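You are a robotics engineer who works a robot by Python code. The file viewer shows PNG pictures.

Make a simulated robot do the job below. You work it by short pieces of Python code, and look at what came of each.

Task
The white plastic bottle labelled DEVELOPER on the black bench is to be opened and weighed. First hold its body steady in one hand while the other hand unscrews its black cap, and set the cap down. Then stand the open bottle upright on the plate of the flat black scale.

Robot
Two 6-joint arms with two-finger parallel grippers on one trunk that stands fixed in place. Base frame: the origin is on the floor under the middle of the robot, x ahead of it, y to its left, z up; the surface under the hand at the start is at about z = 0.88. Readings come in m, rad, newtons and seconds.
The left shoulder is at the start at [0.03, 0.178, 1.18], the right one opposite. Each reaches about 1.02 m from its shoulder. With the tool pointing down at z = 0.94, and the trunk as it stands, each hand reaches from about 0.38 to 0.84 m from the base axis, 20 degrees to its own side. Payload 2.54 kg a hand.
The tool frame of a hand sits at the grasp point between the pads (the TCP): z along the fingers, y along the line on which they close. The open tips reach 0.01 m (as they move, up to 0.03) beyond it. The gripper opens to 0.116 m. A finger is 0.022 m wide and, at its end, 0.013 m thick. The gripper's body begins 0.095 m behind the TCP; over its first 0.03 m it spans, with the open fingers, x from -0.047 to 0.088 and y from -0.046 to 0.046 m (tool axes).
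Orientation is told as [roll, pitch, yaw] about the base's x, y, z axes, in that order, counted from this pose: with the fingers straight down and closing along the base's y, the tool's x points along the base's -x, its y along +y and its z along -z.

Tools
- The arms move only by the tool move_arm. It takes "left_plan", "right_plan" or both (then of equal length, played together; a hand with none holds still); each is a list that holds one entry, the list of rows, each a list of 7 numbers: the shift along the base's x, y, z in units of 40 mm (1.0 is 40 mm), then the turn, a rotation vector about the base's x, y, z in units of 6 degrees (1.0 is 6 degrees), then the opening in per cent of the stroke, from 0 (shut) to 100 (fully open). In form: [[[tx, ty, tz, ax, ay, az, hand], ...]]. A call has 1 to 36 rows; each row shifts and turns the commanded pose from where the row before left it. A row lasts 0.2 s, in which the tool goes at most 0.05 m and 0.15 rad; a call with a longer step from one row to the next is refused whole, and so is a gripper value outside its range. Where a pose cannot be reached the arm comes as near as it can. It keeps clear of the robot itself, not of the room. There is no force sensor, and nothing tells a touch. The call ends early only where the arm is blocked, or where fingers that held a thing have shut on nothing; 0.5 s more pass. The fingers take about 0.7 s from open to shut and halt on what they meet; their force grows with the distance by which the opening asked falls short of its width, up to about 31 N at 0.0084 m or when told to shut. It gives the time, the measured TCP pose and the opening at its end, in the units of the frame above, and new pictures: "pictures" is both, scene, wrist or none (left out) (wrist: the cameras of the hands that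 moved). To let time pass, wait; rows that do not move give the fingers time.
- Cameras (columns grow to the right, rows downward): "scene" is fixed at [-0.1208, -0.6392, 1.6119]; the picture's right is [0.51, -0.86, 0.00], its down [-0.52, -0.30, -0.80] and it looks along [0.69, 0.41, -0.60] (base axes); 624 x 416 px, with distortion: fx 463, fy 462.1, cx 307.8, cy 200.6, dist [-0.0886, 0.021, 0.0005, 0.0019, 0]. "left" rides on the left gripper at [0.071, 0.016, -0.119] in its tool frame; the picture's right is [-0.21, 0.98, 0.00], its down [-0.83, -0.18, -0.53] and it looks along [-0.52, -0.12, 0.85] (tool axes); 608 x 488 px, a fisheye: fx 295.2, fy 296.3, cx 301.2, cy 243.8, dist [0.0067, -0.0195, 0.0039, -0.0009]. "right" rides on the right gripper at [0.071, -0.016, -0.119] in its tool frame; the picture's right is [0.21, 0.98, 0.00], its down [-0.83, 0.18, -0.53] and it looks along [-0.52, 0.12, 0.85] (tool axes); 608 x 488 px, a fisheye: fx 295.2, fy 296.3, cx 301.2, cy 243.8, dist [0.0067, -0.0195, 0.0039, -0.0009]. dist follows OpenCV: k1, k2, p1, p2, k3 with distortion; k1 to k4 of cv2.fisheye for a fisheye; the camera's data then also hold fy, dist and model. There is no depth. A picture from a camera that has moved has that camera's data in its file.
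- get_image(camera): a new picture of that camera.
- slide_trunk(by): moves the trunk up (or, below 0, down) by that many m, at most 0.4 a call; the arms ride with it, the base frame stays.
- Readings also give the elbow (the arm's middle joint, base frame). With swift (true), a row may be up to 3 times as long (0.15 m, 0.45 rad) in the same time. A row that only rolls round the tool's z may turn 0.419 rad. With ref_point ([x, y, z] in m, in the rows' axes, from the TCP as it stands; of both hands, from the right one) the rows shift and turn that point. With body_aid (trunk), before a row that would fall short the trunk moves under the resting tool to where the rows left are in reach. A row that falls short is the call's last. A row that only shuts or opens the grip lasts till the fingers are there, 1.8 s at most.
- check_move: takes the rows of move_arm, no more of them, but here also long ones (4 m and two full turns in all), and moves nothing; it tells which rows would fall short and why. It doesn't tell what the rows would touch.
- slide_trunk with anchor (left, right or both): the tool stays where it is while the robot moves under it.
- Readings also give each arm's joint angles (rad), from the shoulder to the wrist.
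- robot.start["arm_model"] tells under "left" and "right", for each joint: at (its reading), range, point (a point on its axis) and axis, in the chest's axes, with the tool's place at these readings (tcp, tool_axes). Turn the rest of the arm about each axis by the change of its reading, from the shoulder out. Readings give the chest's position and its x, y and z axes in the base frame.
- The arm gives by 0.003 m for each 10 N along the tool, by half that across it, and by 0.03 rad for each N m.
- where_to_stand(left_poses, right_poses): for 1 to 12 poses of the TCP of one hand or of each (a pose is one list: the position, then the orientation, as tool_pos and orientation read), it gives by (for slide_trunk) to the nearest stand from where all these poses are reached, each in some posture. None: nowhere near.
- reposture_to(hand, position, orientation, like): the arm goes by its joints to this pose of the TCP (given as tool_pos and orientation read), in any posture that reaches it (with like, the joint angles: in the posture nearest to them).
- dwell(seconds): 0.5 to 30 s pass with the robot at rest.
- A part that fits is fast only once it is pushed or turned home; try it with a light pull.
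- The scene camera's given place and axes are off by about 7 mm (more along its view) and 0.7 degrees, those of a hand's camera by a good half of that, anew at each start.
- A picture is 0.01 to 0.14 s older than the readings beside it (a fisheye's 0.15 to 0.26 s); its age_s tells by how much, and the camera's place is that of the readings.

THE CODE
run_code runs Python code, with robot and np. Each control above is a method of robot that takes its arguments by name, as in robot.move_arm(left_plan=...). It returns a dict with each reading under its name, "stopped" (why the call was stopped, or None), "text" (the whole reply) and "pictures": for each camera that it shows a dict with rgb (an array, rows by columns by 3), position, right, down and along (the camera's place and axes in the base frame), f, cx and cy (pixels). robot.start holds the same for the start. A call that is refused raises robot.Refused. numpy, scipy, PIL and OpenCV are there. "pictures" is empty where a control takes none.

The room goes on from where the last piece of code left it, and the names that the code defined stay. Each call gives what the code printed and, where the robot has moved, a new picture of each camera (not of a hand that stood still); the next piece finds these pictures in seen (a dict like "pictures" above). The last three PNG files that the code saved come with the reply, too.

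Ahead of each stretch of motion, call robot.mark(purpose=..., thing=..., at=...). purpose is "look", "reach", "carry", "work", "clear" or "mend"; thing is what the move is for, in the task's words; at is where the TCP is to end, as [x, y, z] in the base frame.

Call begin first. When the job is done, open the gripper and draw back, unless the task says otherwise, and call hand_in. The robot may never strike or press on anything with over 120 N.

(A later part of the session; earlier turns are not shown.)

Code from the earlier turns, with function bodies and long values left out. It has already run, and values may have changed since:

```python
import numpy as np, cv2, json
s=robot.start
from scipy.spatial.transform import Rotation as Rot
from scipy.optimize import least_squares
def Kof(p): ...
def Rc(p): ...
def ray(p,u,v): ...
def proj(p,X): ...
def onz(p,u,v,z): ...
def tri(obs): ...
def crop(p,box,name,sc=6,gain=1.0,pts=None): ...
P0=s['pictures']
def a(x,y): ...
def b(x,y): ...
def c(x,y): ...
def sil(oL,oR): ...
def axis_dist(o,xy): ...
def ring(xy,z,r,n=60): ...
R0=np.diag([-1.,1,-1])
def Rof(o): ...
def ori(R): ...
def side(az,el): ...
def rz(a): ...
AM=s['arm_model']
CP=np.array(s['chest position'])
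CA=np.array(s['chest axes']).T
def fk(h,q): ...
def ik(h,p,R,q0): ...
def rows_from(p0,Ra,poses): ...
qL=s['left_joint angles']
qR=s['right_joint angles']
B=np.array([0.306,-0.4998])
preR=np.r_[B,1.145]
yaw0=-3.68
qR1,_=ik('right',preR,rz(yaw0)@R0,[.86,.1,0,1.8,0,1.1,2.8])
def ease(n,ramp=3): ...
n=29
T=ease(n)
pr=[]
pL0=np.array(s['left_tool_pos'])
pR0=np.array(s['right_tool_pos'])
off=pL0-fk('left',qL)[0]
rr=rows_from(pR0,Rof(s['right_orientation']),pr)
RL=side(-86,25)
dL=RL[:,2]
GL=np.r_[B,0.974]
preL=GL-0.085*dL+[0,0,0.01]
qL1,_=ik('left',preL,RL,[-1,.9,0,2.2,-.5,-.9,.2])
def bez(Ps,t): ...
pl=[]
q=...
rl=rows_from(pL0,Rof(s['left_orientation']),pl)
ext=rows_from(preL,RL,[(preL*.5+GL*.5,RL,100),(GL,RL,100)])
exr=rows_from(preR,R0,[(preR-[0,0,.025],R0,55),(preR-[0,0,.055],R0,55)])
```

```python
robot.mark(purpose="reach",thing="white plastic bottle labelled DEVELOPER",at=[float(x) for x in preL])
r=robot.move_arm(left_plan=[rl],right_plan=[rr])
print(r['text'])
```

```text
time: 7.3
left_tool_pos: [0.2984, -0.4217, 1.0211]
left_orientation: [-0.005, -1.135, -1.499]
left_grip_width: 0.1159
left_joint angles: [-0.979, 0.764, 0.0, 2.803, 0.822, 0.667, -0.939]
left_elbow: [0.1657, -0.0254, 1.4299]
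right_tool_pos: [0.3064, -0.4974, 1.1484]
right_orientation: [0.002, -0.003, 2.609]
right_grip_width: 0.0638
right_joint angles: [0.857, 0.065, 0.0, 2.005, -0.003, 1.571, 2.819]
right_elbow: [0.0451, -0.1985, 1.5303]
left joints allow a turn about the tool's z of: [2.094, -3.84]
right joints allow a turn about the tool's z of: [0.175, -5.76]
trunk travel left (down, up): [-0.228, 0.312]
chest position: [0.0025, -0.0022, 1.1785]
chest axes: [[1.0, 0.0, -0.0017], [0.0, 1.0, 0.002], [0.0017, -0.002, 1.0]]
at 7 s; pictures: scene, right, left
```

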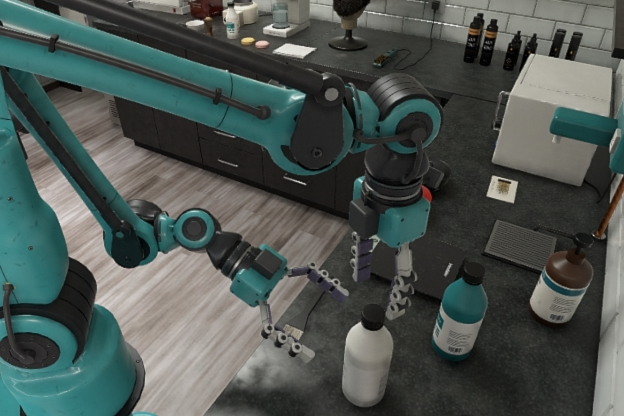

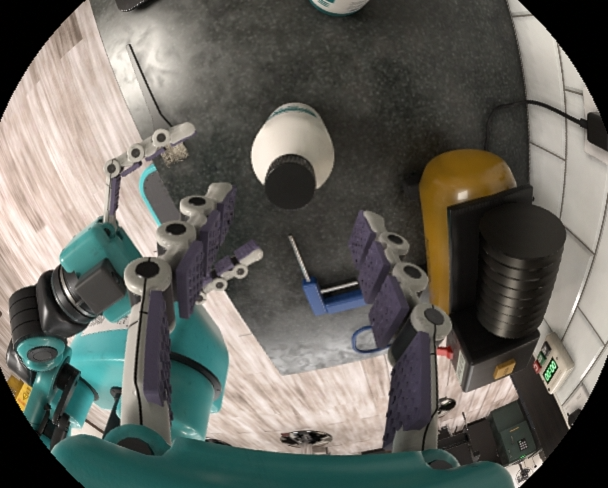

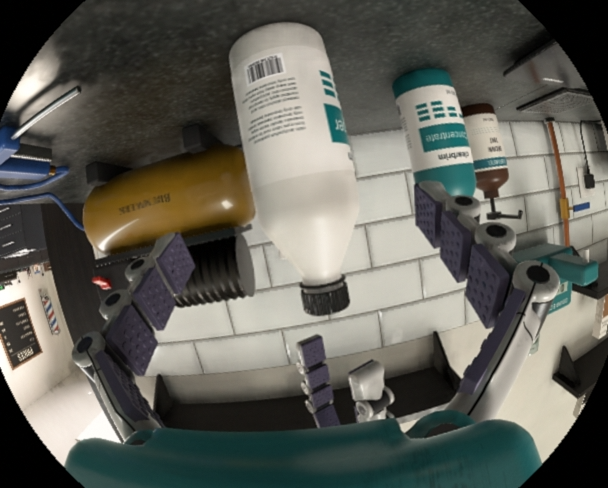

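```python
P1=dict(seen); r1=r
crop(P1['right'],(180,90,420,290),'a.png',5,1.5,proj(P1['right'],np.vstack([ring(B,1.08,.017),ring(B,1.06,.017),ring(B,1.005,.0375)])))
crop(P1['left'],(210,10,410,400),'b.png',3,1.3,proj(P1['left'],np.vstack([ring(B,1.08,.017),ring(B,1.06,.017),ring(B,1.005,.0375),ring(B,.882,.0375)])))
crop(P1['left'],(280,255,400,385),'c.png',8,1.5)
```

```text
at 7 s; pictures: a.png, b.png, c.png
```

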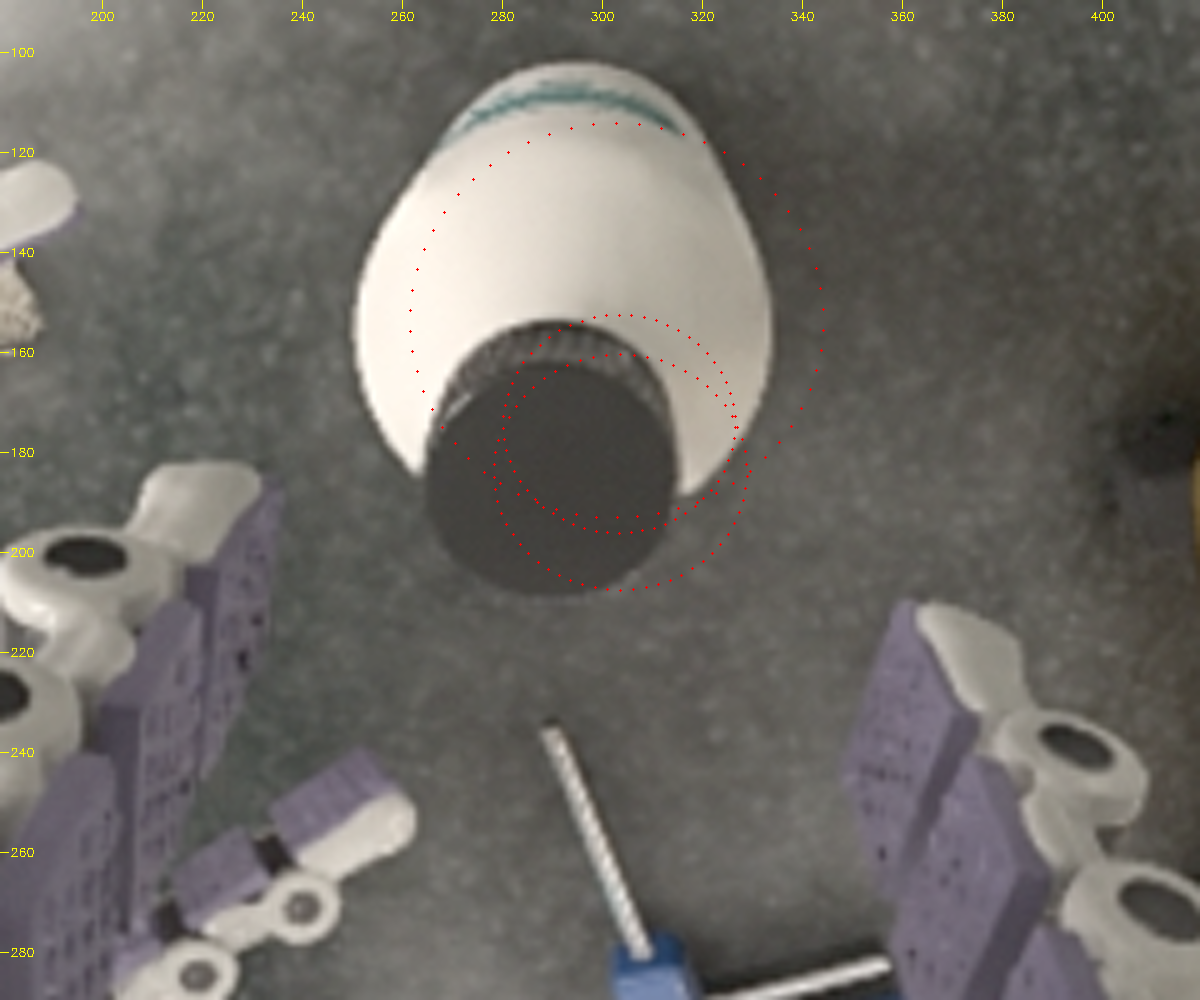

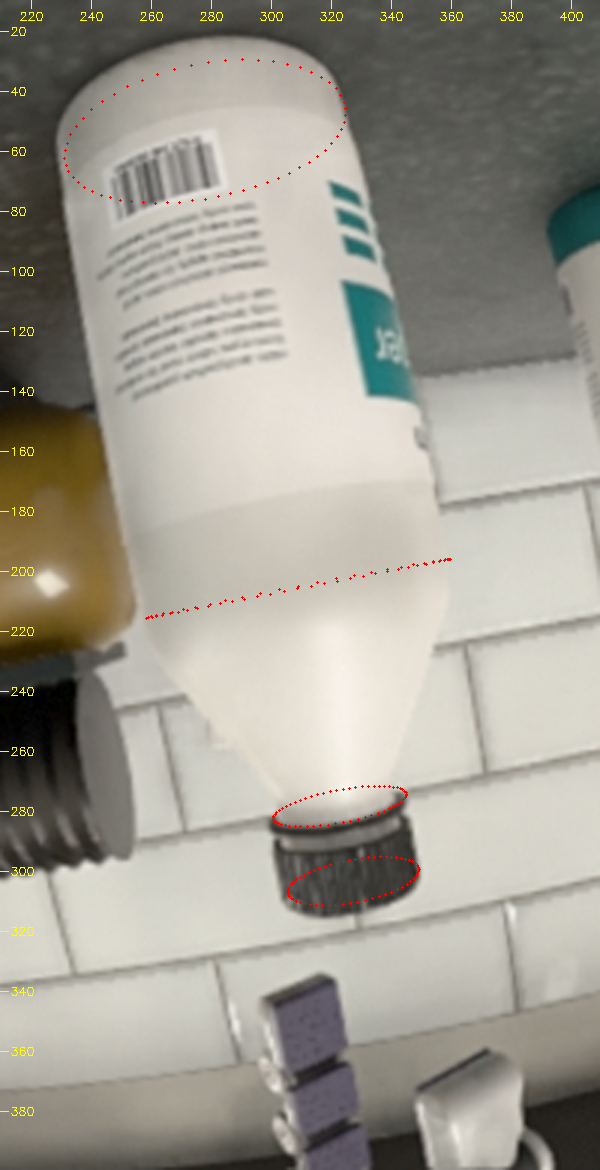

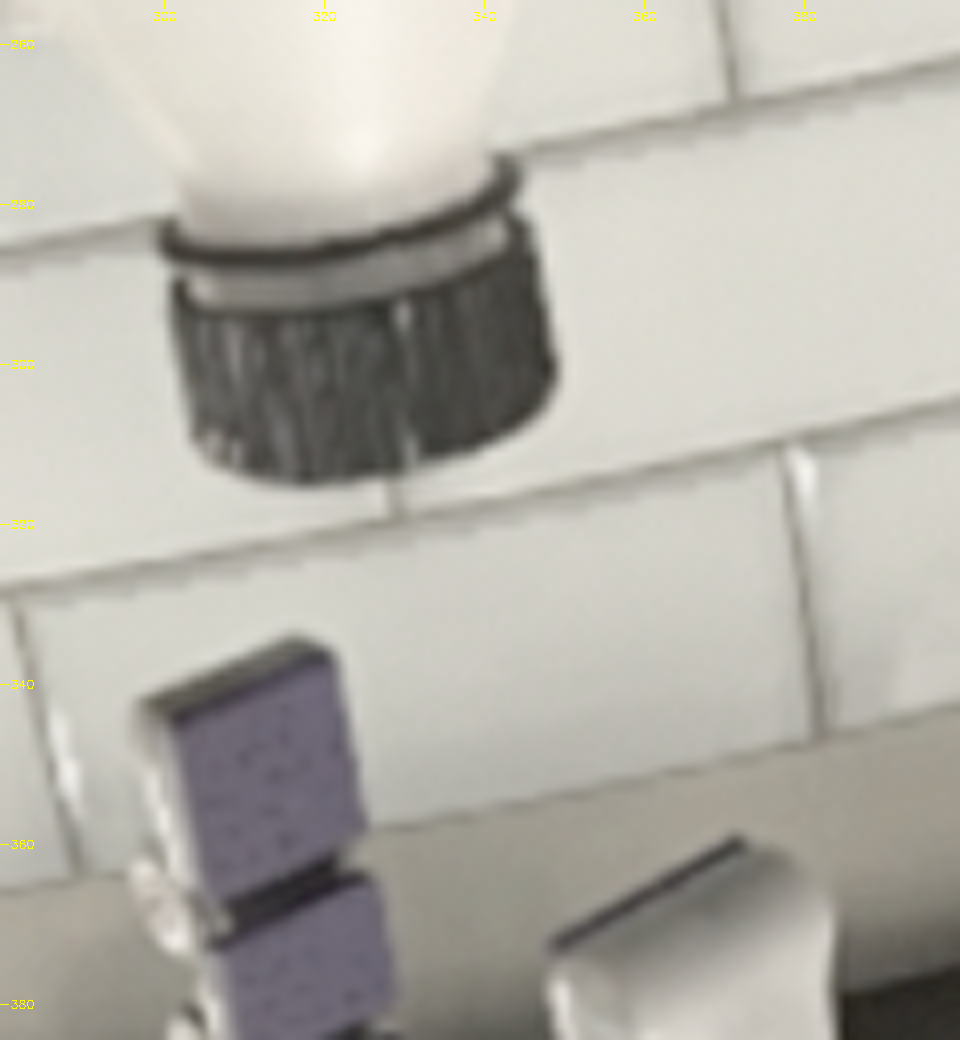

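```python
crop(P1['right'],(165,110,405,300),'a.png',6,1.2)
crop(P1['left'],(130,165,470,320),'b.png',5,1.5)
crop(P1['scene'],(270,240,430,380),'c.png',8,1.4)
```

```text
at 7 s; pictures: a.png, b.png, c.png
```

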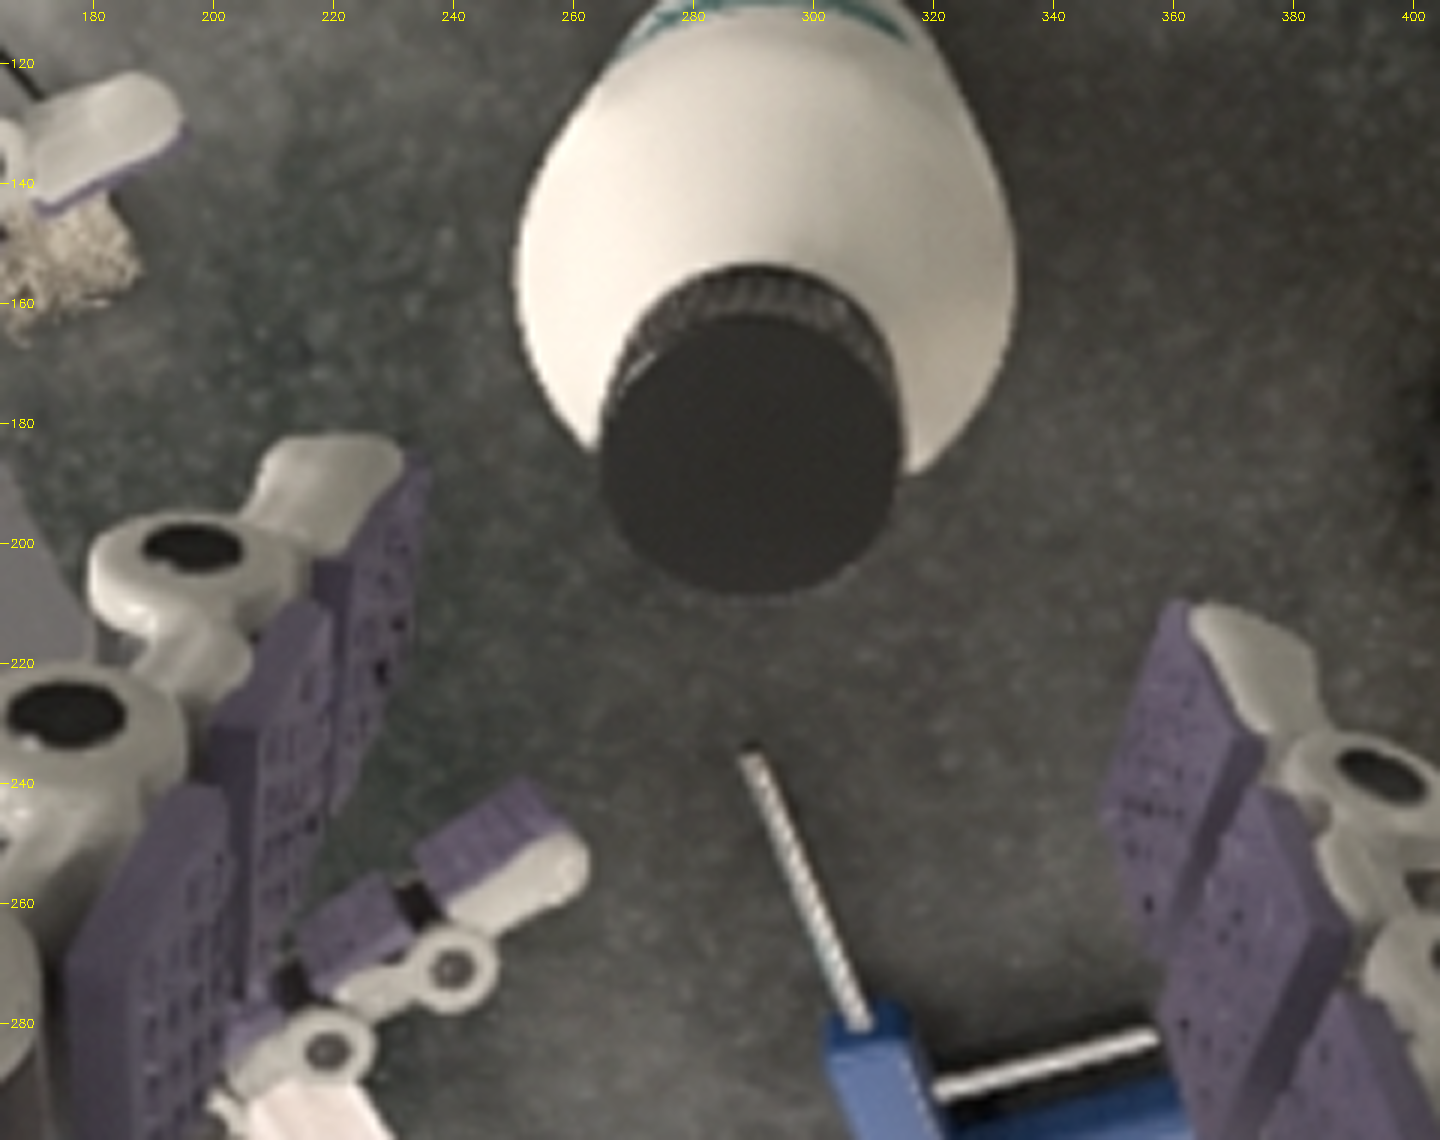

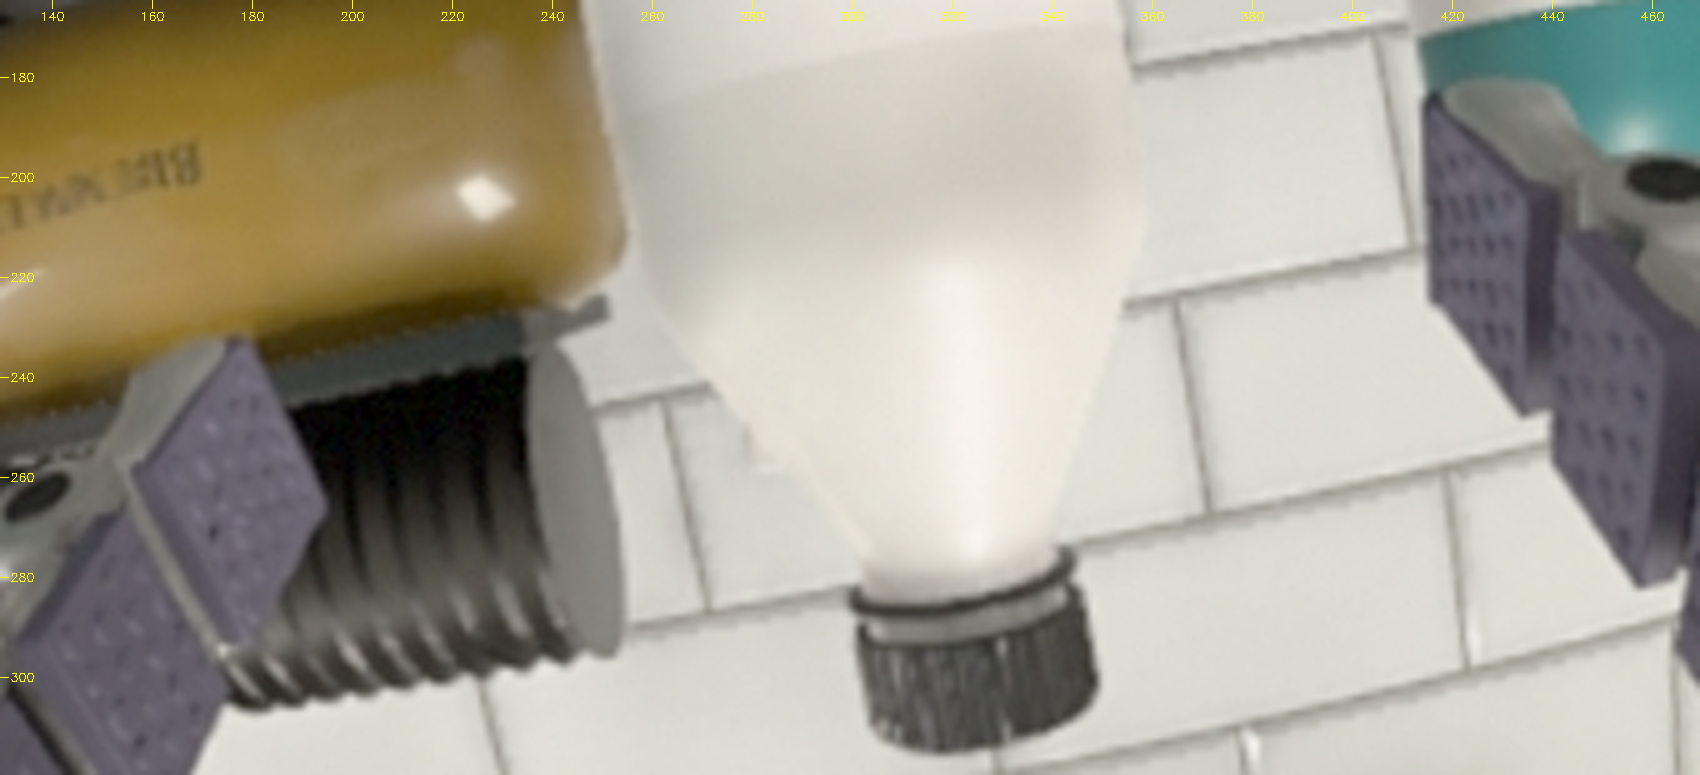

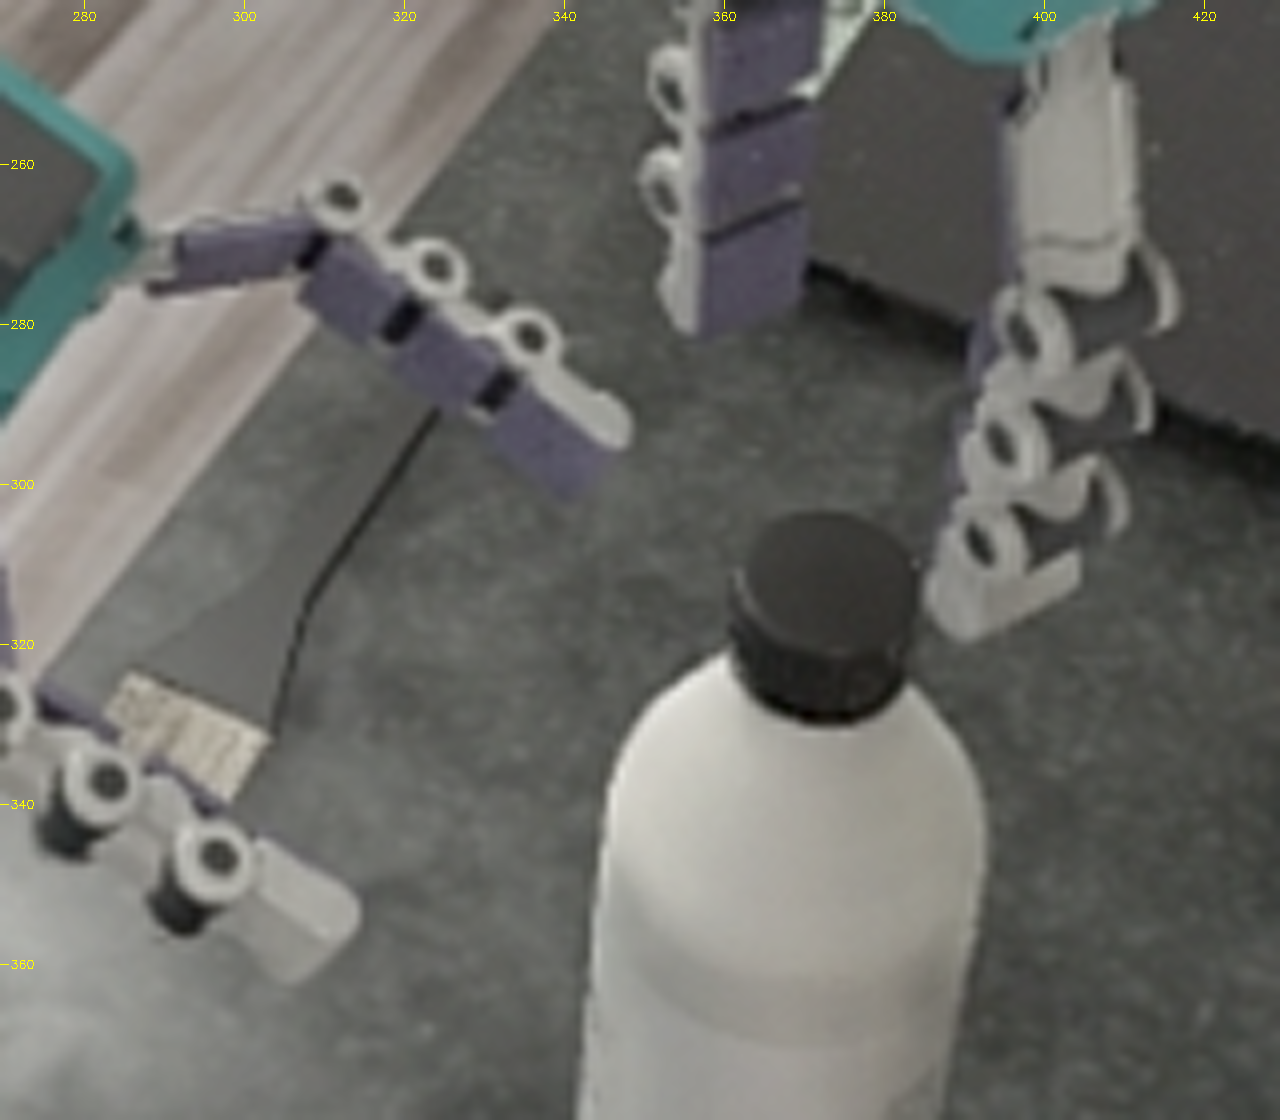

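```python
def px(x0,y0,sc): return lambda x,y:(x0+x/sc-.5,y0+y/sc-.5)
fa=px(165,110,6);fb=px(130,165,5);fc=px(270,240,8);fl=px(280,255,8)
RD={0:s,1:r1}; PIC={0:P0,1:P1}
obs=[] # (frame,cam,point,uv)
def add(fr,cam,pt,uv,sg=0.6): obs.append((fr,cam,pt,np.array(uv),sg))
for pt,uv in [(('right',1,-1),(432,460)),(('right',1,1),(1172,600)),(('right',-1,1),(1097,808)),(('left',1,-1),(522,778)),(('left',-1,-1),(565,825)),(('left',-1,1),(188,132)),('cap',(750,457))]: add(1,'right',pt,fa(*uv),0.8)
for pt,uv in [(('left',1,-1),(245,337)),(('left',-1,-1),(328,505)),(('left',1,1),(1424,95)),(('left',-1,1),(1430,298))]: add(1,'left',pt,fb(*uv),.8)
for pt,uv in [(('right',1,1),(332,655)),(('right',-1,1),(172,722)),(('right',1,-1),(738,838)),(('right',-1,-1),(548,948)),('cap',(375.5,412))]: add(1,'left',pt,fl(*uv),.8)
for pt,uv in [(('right',-1,-1),(700,337)),(('right',1,-1),(803,303)),(('left',-1,1),(620,452)),(('left',1,1),(572,503)),('cap',(827,582))]: add(1,'scene',pt,fc(*uv))
add(0,'right','cap',b(499,224)[1:],.4)
feat=dict(d1=[a(265,116),b(648,901),c(848,807)],d2=[a(313,132),b(603,892),c(797,826)],d3=[a(258,213),b(628,802),c(746,687)],d4=[a(209,195),b(675,810),c(795,669)],btn=[a(207,235),b(667,769),c(745,625)],logo=[a(641,298),b(316,795),c(497,865)],brush=[a(65,333),b(763,650),c(783,420)],teal=[a(772,297),b(101,667)])
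for k,v in feat.items():
    for cam,o in zip(['scene','right','left'],v): add(0,cam,k,o[1:])
add(1,'right','brush',(129,44.5),1.2); add(1,'right','noz',fa(750,755),1); add(0,'right','noz',(342.5,32),1); add(1,'left','noz',(79,90),1.5)
names=['cap']+list(feat)+['noz']; X0={'cap':np.r_[B,1.08],'noz':np.array([.16,-.44,.9])}; X0.update({k:tri(v)[0] for k,v in feat.items()})
cams=['scene','right','left']
def corr(p,e):
    q=dict(p); R=Rc(p); q['position']=np.array(p['position'])+R.T@e[:3]
    U,_,V=np.linalg.svd(R); R2=Rot.from_rotvec(e[3:]).as_matrix()@(U@V); q['right'],q['down'],q['along']=R2; return q
def unpack(x):
    E={c_:x[6*i:6*i+6] for i,c_ in enumerate(cams)}; k=18
    N={}
    for fr in (0,1):
        for h in('right','left'): N[fr,h]=x[k:k+6];k+=6
    zt={'right':x[k],'left':x[k+1]}; dw={'right':x[k+2],'left':x[k+3]};k+=4
    X={n_:x[k+3*i:k+3*i+3] for i,n_ in enumerate(names)}
    return E,N,zt,dw,X
def res(x,show=False):
    E,N,zt,dw,X=unpack(x); out=[]
    def noisy(fr,h,P): 
        t=np.array(RD[fr][h+'_tool_pos']); return t+N[fr,h][:3]+Rot.from_rotvec(N[fr,h][3:]).apply(P-t)
    for fr,cam,pt,uv,sg in obs:
        p=corr(PIC[fr][cam],E[cam])
        if cam!='scene':
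            p['position']=noisy(fr,cam,p['position']); p['right'],p['down'],p['along']=Rot.from_rotvec(N[fr,cam][3:]).apply(Rc(p))
        if isinstance(pt,str): P=X[pt]
        else:
            h=pt[0]; P=noisy(fr,h,np.array(RD[fr][h+'_tool_pos'])+Rof(RD[fr][h+'_orientation'])@[.011*pt[1],pt[2]*(RD[fr][h+'_grip_width']+dw[h])/2,zt[h]])
        e=proj(p,P)[0]-uv; out+=list(e/sg)
        if show: print(fr,cam,pt,e.round(1))
    out+=list(E['scene']/[.005,.005,.008,.008,.008,.008])
    for h in('right','left'): out+=list(E[h]/[.003,.003,.004,.005,.005,.005])+[dw[h]/.001]
    for v in N.values(): out+=list(v/[.0007,.0007,.0007,.002,.002,.002])
    out.append((zt['left']-.01)/.003)
    return np.array(out)
x0=np.r_[np.zeros(42),.025,.01,0,0,np.concatenate([X0[k] for k in names])]
sol=least_squares(res,x0,x_scale=.003,loss='soft_l1'); res(sol.x,True)
E,N,zt,dw,X=unpack(sol.x); print(E,N,zt,dw,X,sep='\n')
print(np.sqrt(np.diag(np.linalg.inv(sol.jac.T@sol.jac)))[42:49])
```

```text
1 right ('right', 1, -1) [-1.  -1.3]
1 right ('right', 1, 1) [-0.4  0.1]
1 right ('right', -1, 1) [0.1 0.2]
1 right ('left', 1, -1) [ 1.  -0.4]
1 right ('left', -1, -1) [-0.4 -0.4]
1 right ('left', -1, 1) [0.6 0.6]
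1 right cap [1.  0.5]
1 left ('left', 1, -1) [ 0.2 -0.2]
1 left ('left', -1, -1) [-0.3  0.5]
1 left ('left', 1, 1) [-0.1  0.1]
1 left ('left', -1, 1) [0.2 0.1]
1 left ('right', 1, 1) [1.4 0.2]
1 left ('right', -1, 1) [0.3 1. ]
1 left ('right', 1, -1) [-0.6 -0.3]
1 left ('right', -1, -1) [-0.8 -0.6]
1 left cap [ 0.2 -0.5]
1 scene ('right', -1, -1) [0.1 0.5]
1 scene ('right', 1, -1) [-0.1 -0.8]
1 scene ('left', -1, 1) [-0.3  0.2]
1 scene ('left', 1, 1) [-0.1  0. ]
1 scene cap [ 0.2 -0.3]
0 right cap [0.3 0.1]
0 scene d1 [-0.3 -0.3]
0 right d1 [-0.2 -0.5]
0 left d1 [-0.   0.2]
0 scene d2 [ 0.1 -0. ]
0 right d2 [0.  0.1]
0 left d2 [ 0.1 -0.1]
0 scene d3 [0.3 0.1]
0 right d3 [0.4 0.1]
0 left d3 [-0.  0.]
0 scene d4 [ 0.1 -0. ]
0 right d4 [-0.1  0.1]
0 left d4 [ 0.1 -0.1]
0 scene btn [ 0.5 -0.2]
0 right btn [-0.2  0.2]
0 left btn [ 0.2 -1.1]
0 scene logo [-0.2  0.3]
0 right logo [-0.1  0.2]
0 left logo [-0.1  0.1]
0 scene brush [0.2 0.2]
0 right brush [ 0.1 -0.1]
0 left brush [-0.   0.1]
0 scene teal [-0.2  0.1]
0 right teal [-0.2  0.1]
1 right brush [-1.1 -0.1]
1 right noz [-0.4 -0.3]
0 right noz [-0.6 -0.1]
1 left noz [-0.5  0.2]
{'scene': array([-0.0014, -0.0008,  0.0113,  0.0008, -0.0036, -0.0037]), 'right': array([ 0.0025, -0.002 ,  0.0066, -0.0001, -0.0029, -0.0004]), 'left': array([ 0.0015,  0.0026,  0.0058, -0.0079, -0.0034, -0.0024])}
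{(0, 'right'): array([ 0.0003,  0.0005,  0.0001,  0.0002, -0.0006,  0.0001]), (0, 'left'): array([-0.0002,  0.0002, -0.0001,  0.0007,  0.0006, -0.0005]), (1, 'right'): array([-0.0006, -0.0013, -0.0002, -0.0001, -0.0005, -0.0001]), (1, 'left'): array([0.0005, 0.    , 0.0003, 0.0002, 0.0005, 0.    ])}
{'right': np.float64(0.026490032813459085), 'left': np.float64(0.009646073445442082)}
{'right': np.float64(0.001248305353947445), 'left': np.float64(0.0026080636360327142)}
{'cap': array([ 0.3073, -0.496 ,  1.081 ]), 'd1': array([ 0.6667, -0.3514,  0.9008]), 'd2': array([ 0.6669, -0.3766,  0.901 ]), 'd3': array([ 0.6059, -0.3768,  0.8991]), 'd4': array([ 0.6058, -0.3522,  0.8992]), 'btn': array([ 0.58  , -0.364 ,  0.9021]), 'logo': array([ 0.6374, -0.54  ,  0.8997]), 'brush': array([ 0.5108, -0.3303,  0.8841]), 'teal': array([ 0.4701, -0.6003,  1.0776]), 'noz': array([ 0.1683, -0.44  ,  0.8915])}
[0.0018 0.0014 0.0009 0.0013 0.0007 0.001  0.0015]
at 7 s; pictures: none, as the robot has not moved
```

```python
def C(p,cam): return corr(p,E[cam])
B=np.array([0.3073,-0.4957])
Lc=C(P1['left'],'left')
def z_on_cyl(p,u,v,xy,rad):
    o,d=ray(p,u,v); m=o[:2]-xy; A=d[:2]@d[:2]; b_=m@d[:2]; t=(-b_-np.sqrt(max(0,b_*b_-A*(m@m-rad*rad))))/A; return (o+t*d)[2]
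for nm,uv in dict(top=(385,478),capbot=(358,305),ring1=(350,258),ring0=(348,240)).items(): print(nm,z_on_cyl(Lc,*fl(*uv),B,.017))
print('bottom',z_on_cyl(Lc,274,22.5,B,.036),'shoulder',z_on_cyl(Lc,310,212,B,.0375))
GL=np.r_[B,0.980]-0.010*dL
q=dict(Lc);q['position']=Lc['position']+GL-np.array(r1['left_tool_pos'])
print(GL,proj(q,[[B[0],B[1]+.017,1.081],[B[0],B[1]+.017,1.065],[B[0],B[1]+.017,1.06]]))
```

```text
top 1.0811928430317792
capbot 1.0656135525692163
ring1 1.0614934068454163
ring0 1.0599440876864055
bottom 0.8816764143485561 shoulder 1.0114795457802088
[ 0.3067 -0.4867  0.9842] [[333.0989 419.6705]
 [328.4537 397.0382]
 [326.8821 389.3605]]
at 7 s; pictures: none, as the robot has not moved
```

```python
def line(p0,p1,R,g,n,ramp=1): return [(np.array(p0)*(1-t)+np.array(p1)*t,R,g) for t in ease(n,ramp)]
def brief(r):
    for k in ['stopped','time','left_tool_pos','left_orientation','left_grip_width','right_tool_pos','right_orientation','right_grip_width','right_joint angles']: print(k,r[k],end='; ')
    print()
pL=np.array(r1['left_tool_pos'])
robot.mark(purpose="reach",thing="body of the white DEVELOPER bottle",at=[float(x) for x in GL])
poses=line(pL,GL,RL,100,5)
poses=[(p,R,g) for (p,R,_),g in zip(poses,[100,100,96,90,85])]
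r=robot.move_arm(left_plan=[rows_from(pL,RL,poses)]); brief(r); r2=r
```

```text
stopped None; time 8.8; left_tool_pos [0.3076, -0.4867, 0.9833]; left_orientation [-0.015, -1.133, -1.49]; left_grip_width 0.0985; right_tool_pos [0.3065, -0.4975, 1.1484]; right_orientation [0.002, -0.003, 2.609]; right_grip_width 0.0638; right_joint angles [0.855, 0.063, 0.0, 2.004, -0.003, 1.571, 2.82];
at 9 s; pictures: scene, left
```

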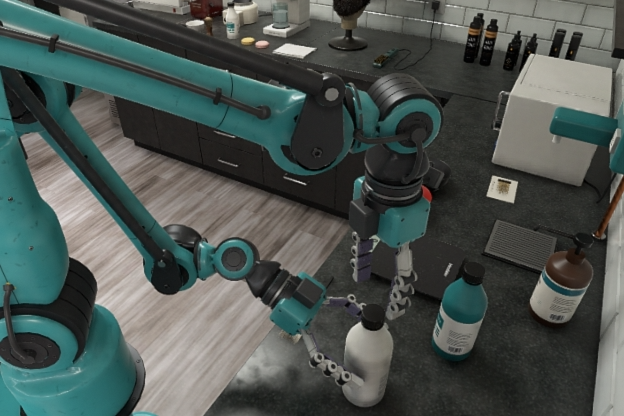

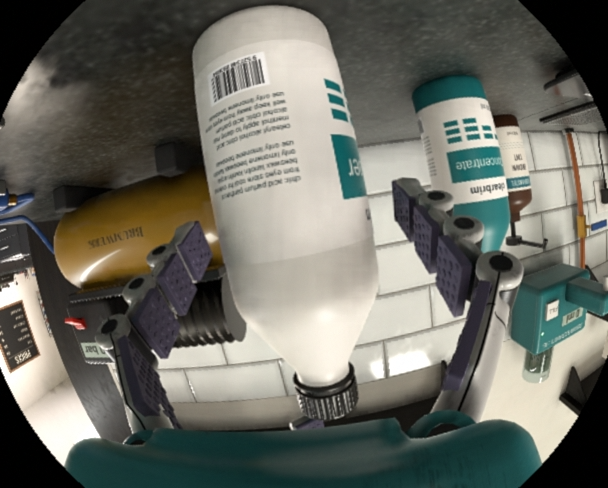

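```python
P2=dict(seen); Lc=C(P2['left'],'left')
crop(P2['left'],(150,0,450,440),'a.png',3,1.2,proj(Lc,np.vstack([ring(B,1.081,.017),ring(B,1.0655,.017),ring(B,.98,.0375),ring(B,.882,.0365)])))
g=robot.get_image(camera='right'); p=g['pictures']['right']
crop(p,(180,60,420,290),'b.png',4,1.2,proj(C(p,'right'),np.vstack([ring(B,1.081,.017),ring(B,1.01,.0375)])))
```

```text
at 9 s; pictures: a.png, b.png
```

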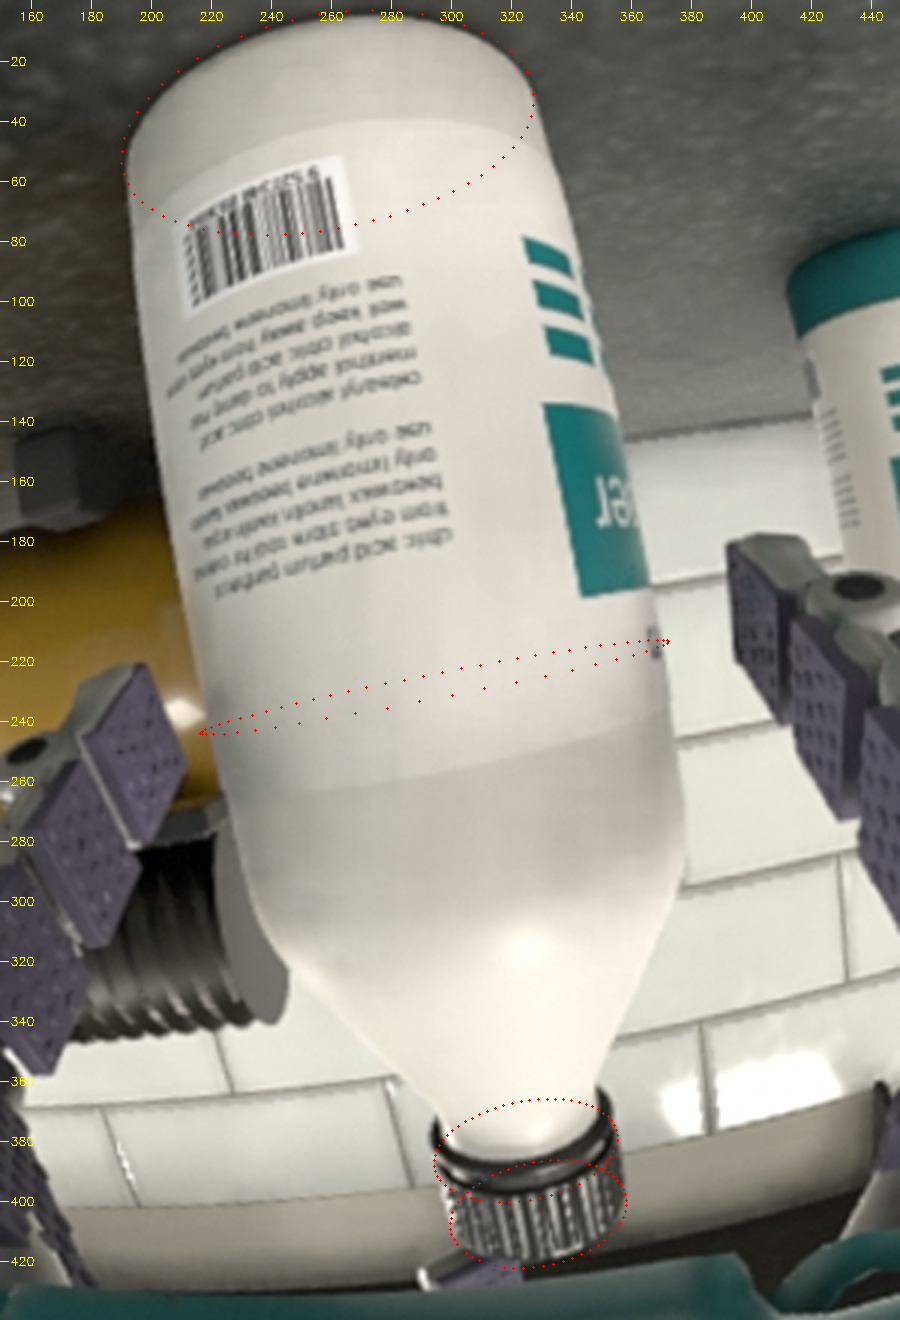

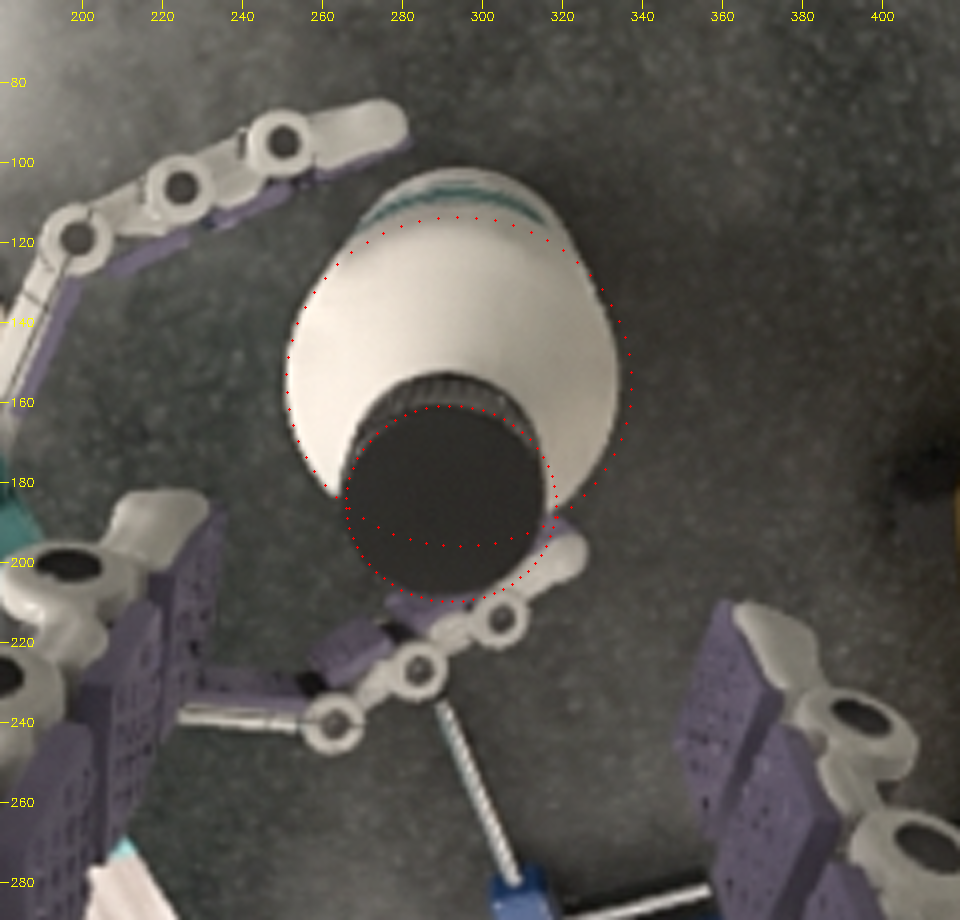

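```python
r=robot.move_arm(left_plan=[[[-0.02,0,0,0,0,0,68],[0,0,0,0,0,0,48]]],pictures='none'); brief(r); r3=r
g=robot.get_image(camera='right'); p=g['pictures']['right']; P3r=p
crop(p,(230,90,350,230),'b.png',7,1.3,proj(C(p,'right'),np.vstack([ring(B,1.081,.0165)])))
```

```text
stopped None; time 10.0; left_tool_pos [0.3075, -0.4861, 0.9847]; left_orientation [-0.012, -1.138, -1.491]; left_grip_width 0.0708; right_tool_pos [0.3065, -0.4975, 1.1484]; right_orientation [0.002, -0.003, 2.609]; right_grip_width 0.0638; right_joint angles [0.855, 0.065, 0.0, 2.005, -0.003, 1.571, 2.82];
at 10 s; pictures: scene, left, b.png
```

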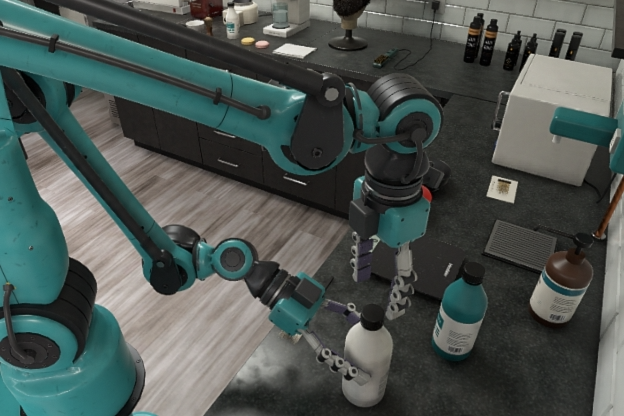

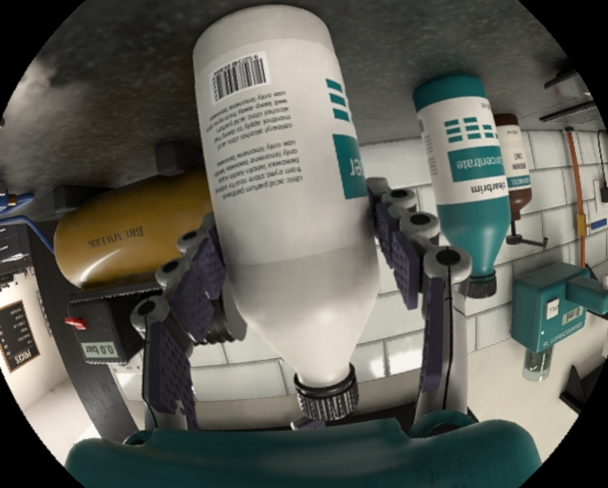

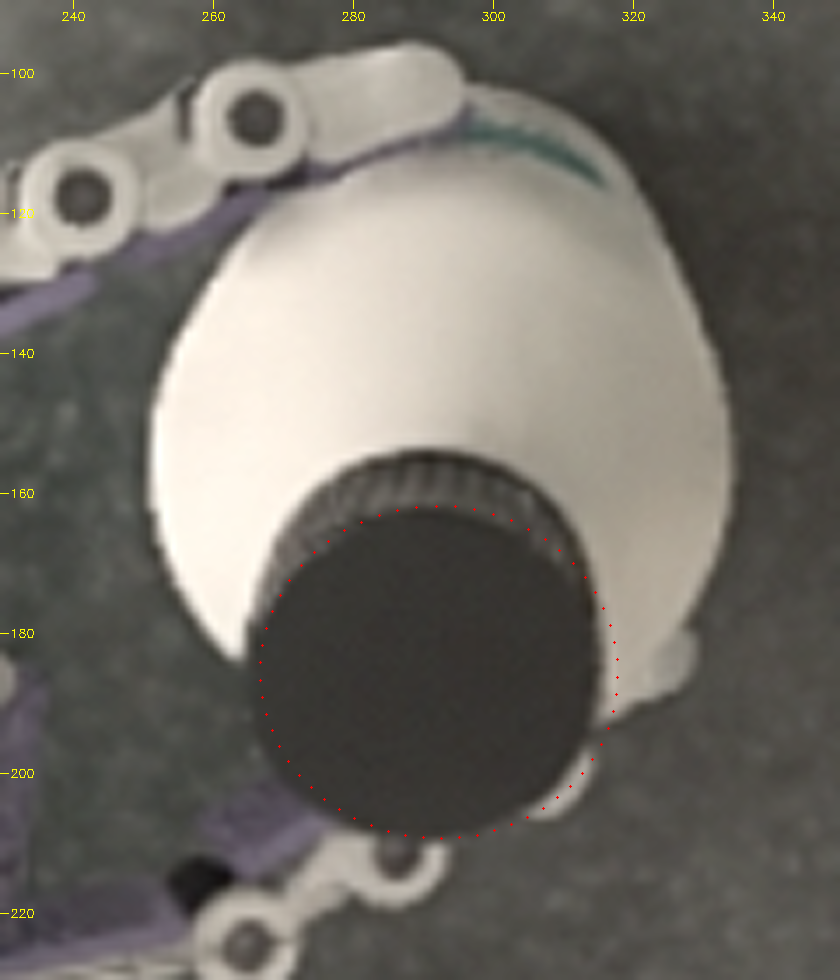

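```python
capxy=onz(C(P3r,'right'),290.0,185.3,1.081)[:2]; print(capxy)
GR=np.r_[capxy,1.0965]
pR=np.array(r3['right_tool_pos']); RR=Rof(r3['right_orientation']); RRt=Rof([0,0,r3['right_orientation'][2]])
robot.mark(purpose="reach",thing="black cap of the DEVELOPER bottle",at=[float(x) for x in GR])
poses=[(p,R,g) for (p,R,_),g in zip(line(pR,GR,RRt,55,4),[55,50,45,42])]
r=robot.move_arm(right_plan=[rows_from(pR,RR,poses)]); brief(r); r4=r
pl_=robot.get_image(camera='left')['pictures']['left']; pr_=robot.get_image(camera='right')['pictures']['right']
crop(pl_,(265,345,395,440),'a.png',8,1.4)
tc=np.array(r['right_tool_pos']); 
crop(pr_,(210,140,390,290),'b.png',6,1.3,proj(C(pr_,'right'),ring(tc[:2],1.081,.0165)))
```

```text
[ 0.3084 -0.4946]
stopped None; time 11.3; left_tool_pos [0.3075, -0.486, 0.9847]; left_orientation [-0.012, -1.138, -1.491]; left_grip_width 0.0708; right_tool_pos [0.3074, -0.4934, 1.0971]; right_orientation [-0.005, -0.002, 2.607]; right_grip_width 0.0483; right_joint angles [0.852, 0.138, 0.0, 2.173, 0.005, 1.571, 2.824];
at 11 s; pictures: scene, right, a.png, b.png
```

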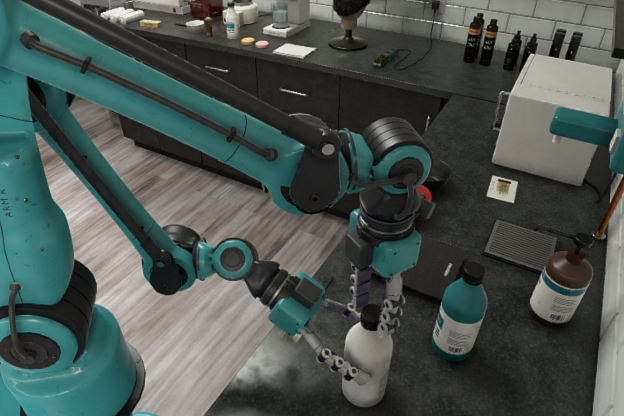

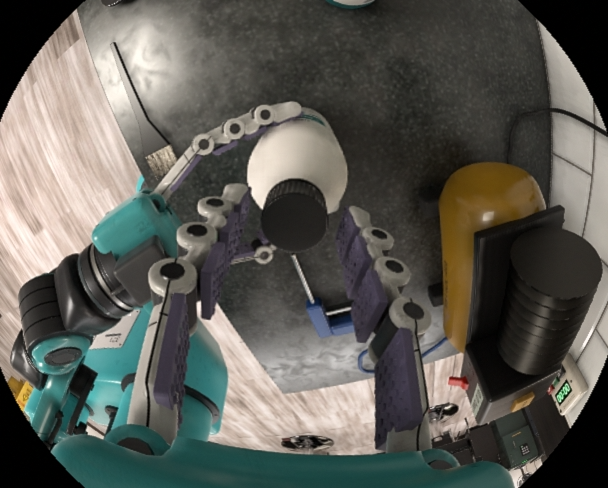

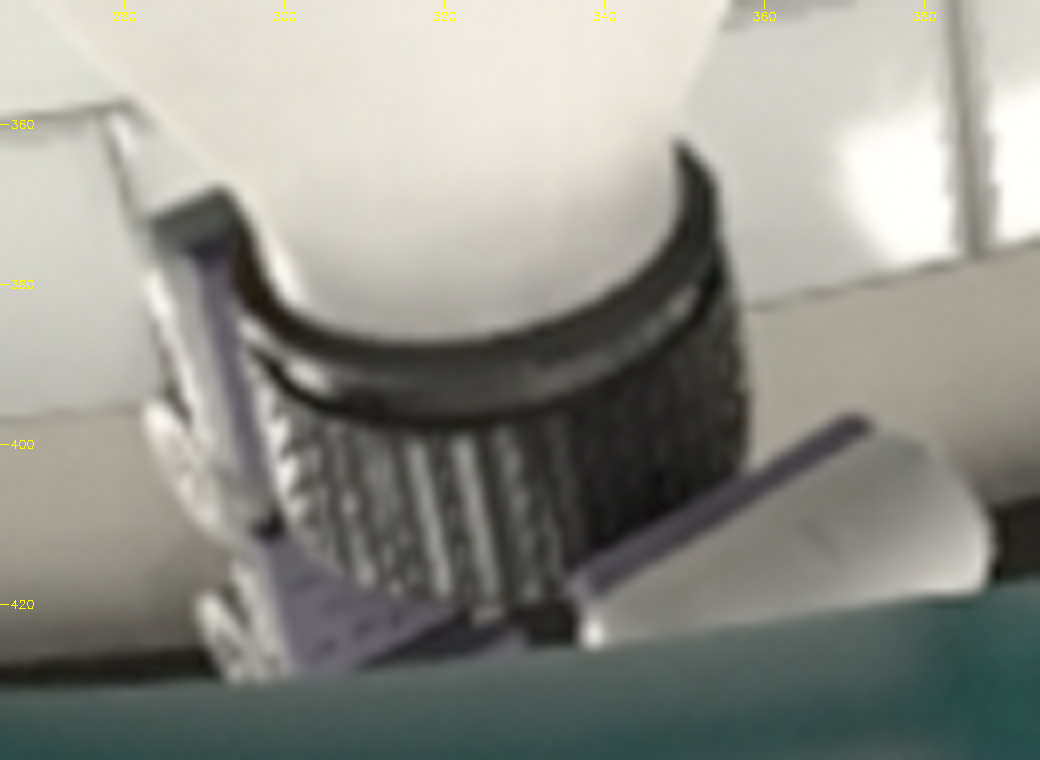

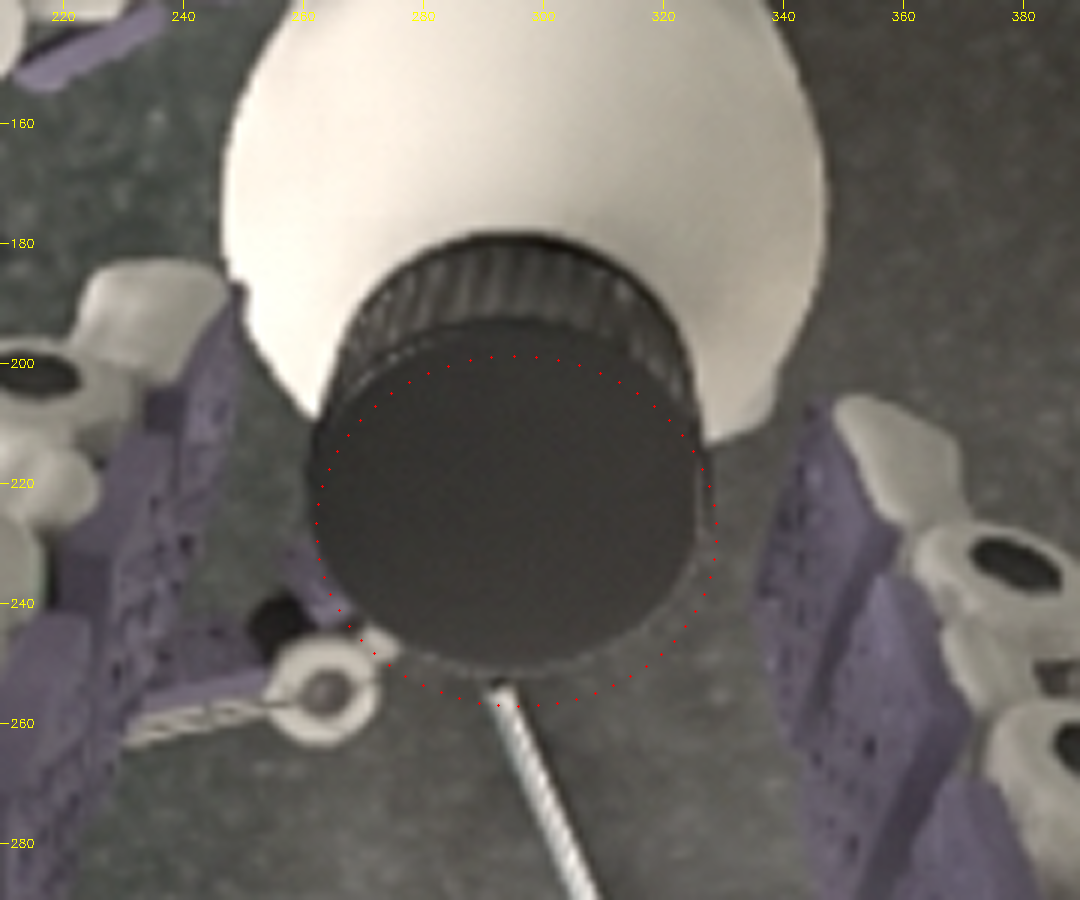

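```python
P4={'left':pl_,'right':pr_}
Rt=Rof(r4['right_orientation']); tc=np.array(r4['right_tool_pos'])
Rc4=C(pr_,'right'); Lc4=C(pl_,'left')
f4=px(210,140,6); g4=px(265,345,8)
edge=[(308,490),(712,500),(510,317),(510,675),(372,622),(655,618),(375,360),(640,360)]
for z in(1.079,1.081,1.083):
    Pp=np.array([onz(Rc4,*f4(*e),z)[:2] for e in edge]); so=least_squares(lambda x:np.linalg.norm(Pp-x[:2],axis=1)-x[2],[*B,.016]); print(z,so.x,Rt.T@(np.r_[so.x[:2],z]-tc))
w=r4['right_grip_width']+.0012
cor=np.array([tc+Rt@[.011*i,j*w/2,.0285] for i,j in[(1,-1),(-1,-1),(1,1),(-1,1)]])
print('R',(proj(Rc4,cor)+.5-[210,140])*6)
print('L',(proj(Lc4,cor)+.5-[265,345])*8)
crop(pl_,(265,345,395,440),'a.png',8,1.4,proj(Lc4,np.vstack([cor,ring(tc[:2],1.0655,.0165),ring(tc[:2],1.081,.0165)])))
```

```text
1.079 [ 0.3098 -0.4936  0.0167] [ 0.0022 -0.001   0.0181]
1.081 [ 0.3108 -0.494   0.0164] [ 0.0033 -0.0012  0.0161]
1.083 [ 0.3118 -0.4943  0.0162] [ 0.0043 -0.0014  0.0141]
R [[259.907  304.7494]
 [226.0654 526.4284]
 [820.5696 418.7371]
 [752.5205 626.9513]]
L [[849.9033 378.9858]
 [570.4619 546.0706]
 [433.2294 131.8286]
 [191.2735 242.7209]]
at 11 s; pictures: a.png
```

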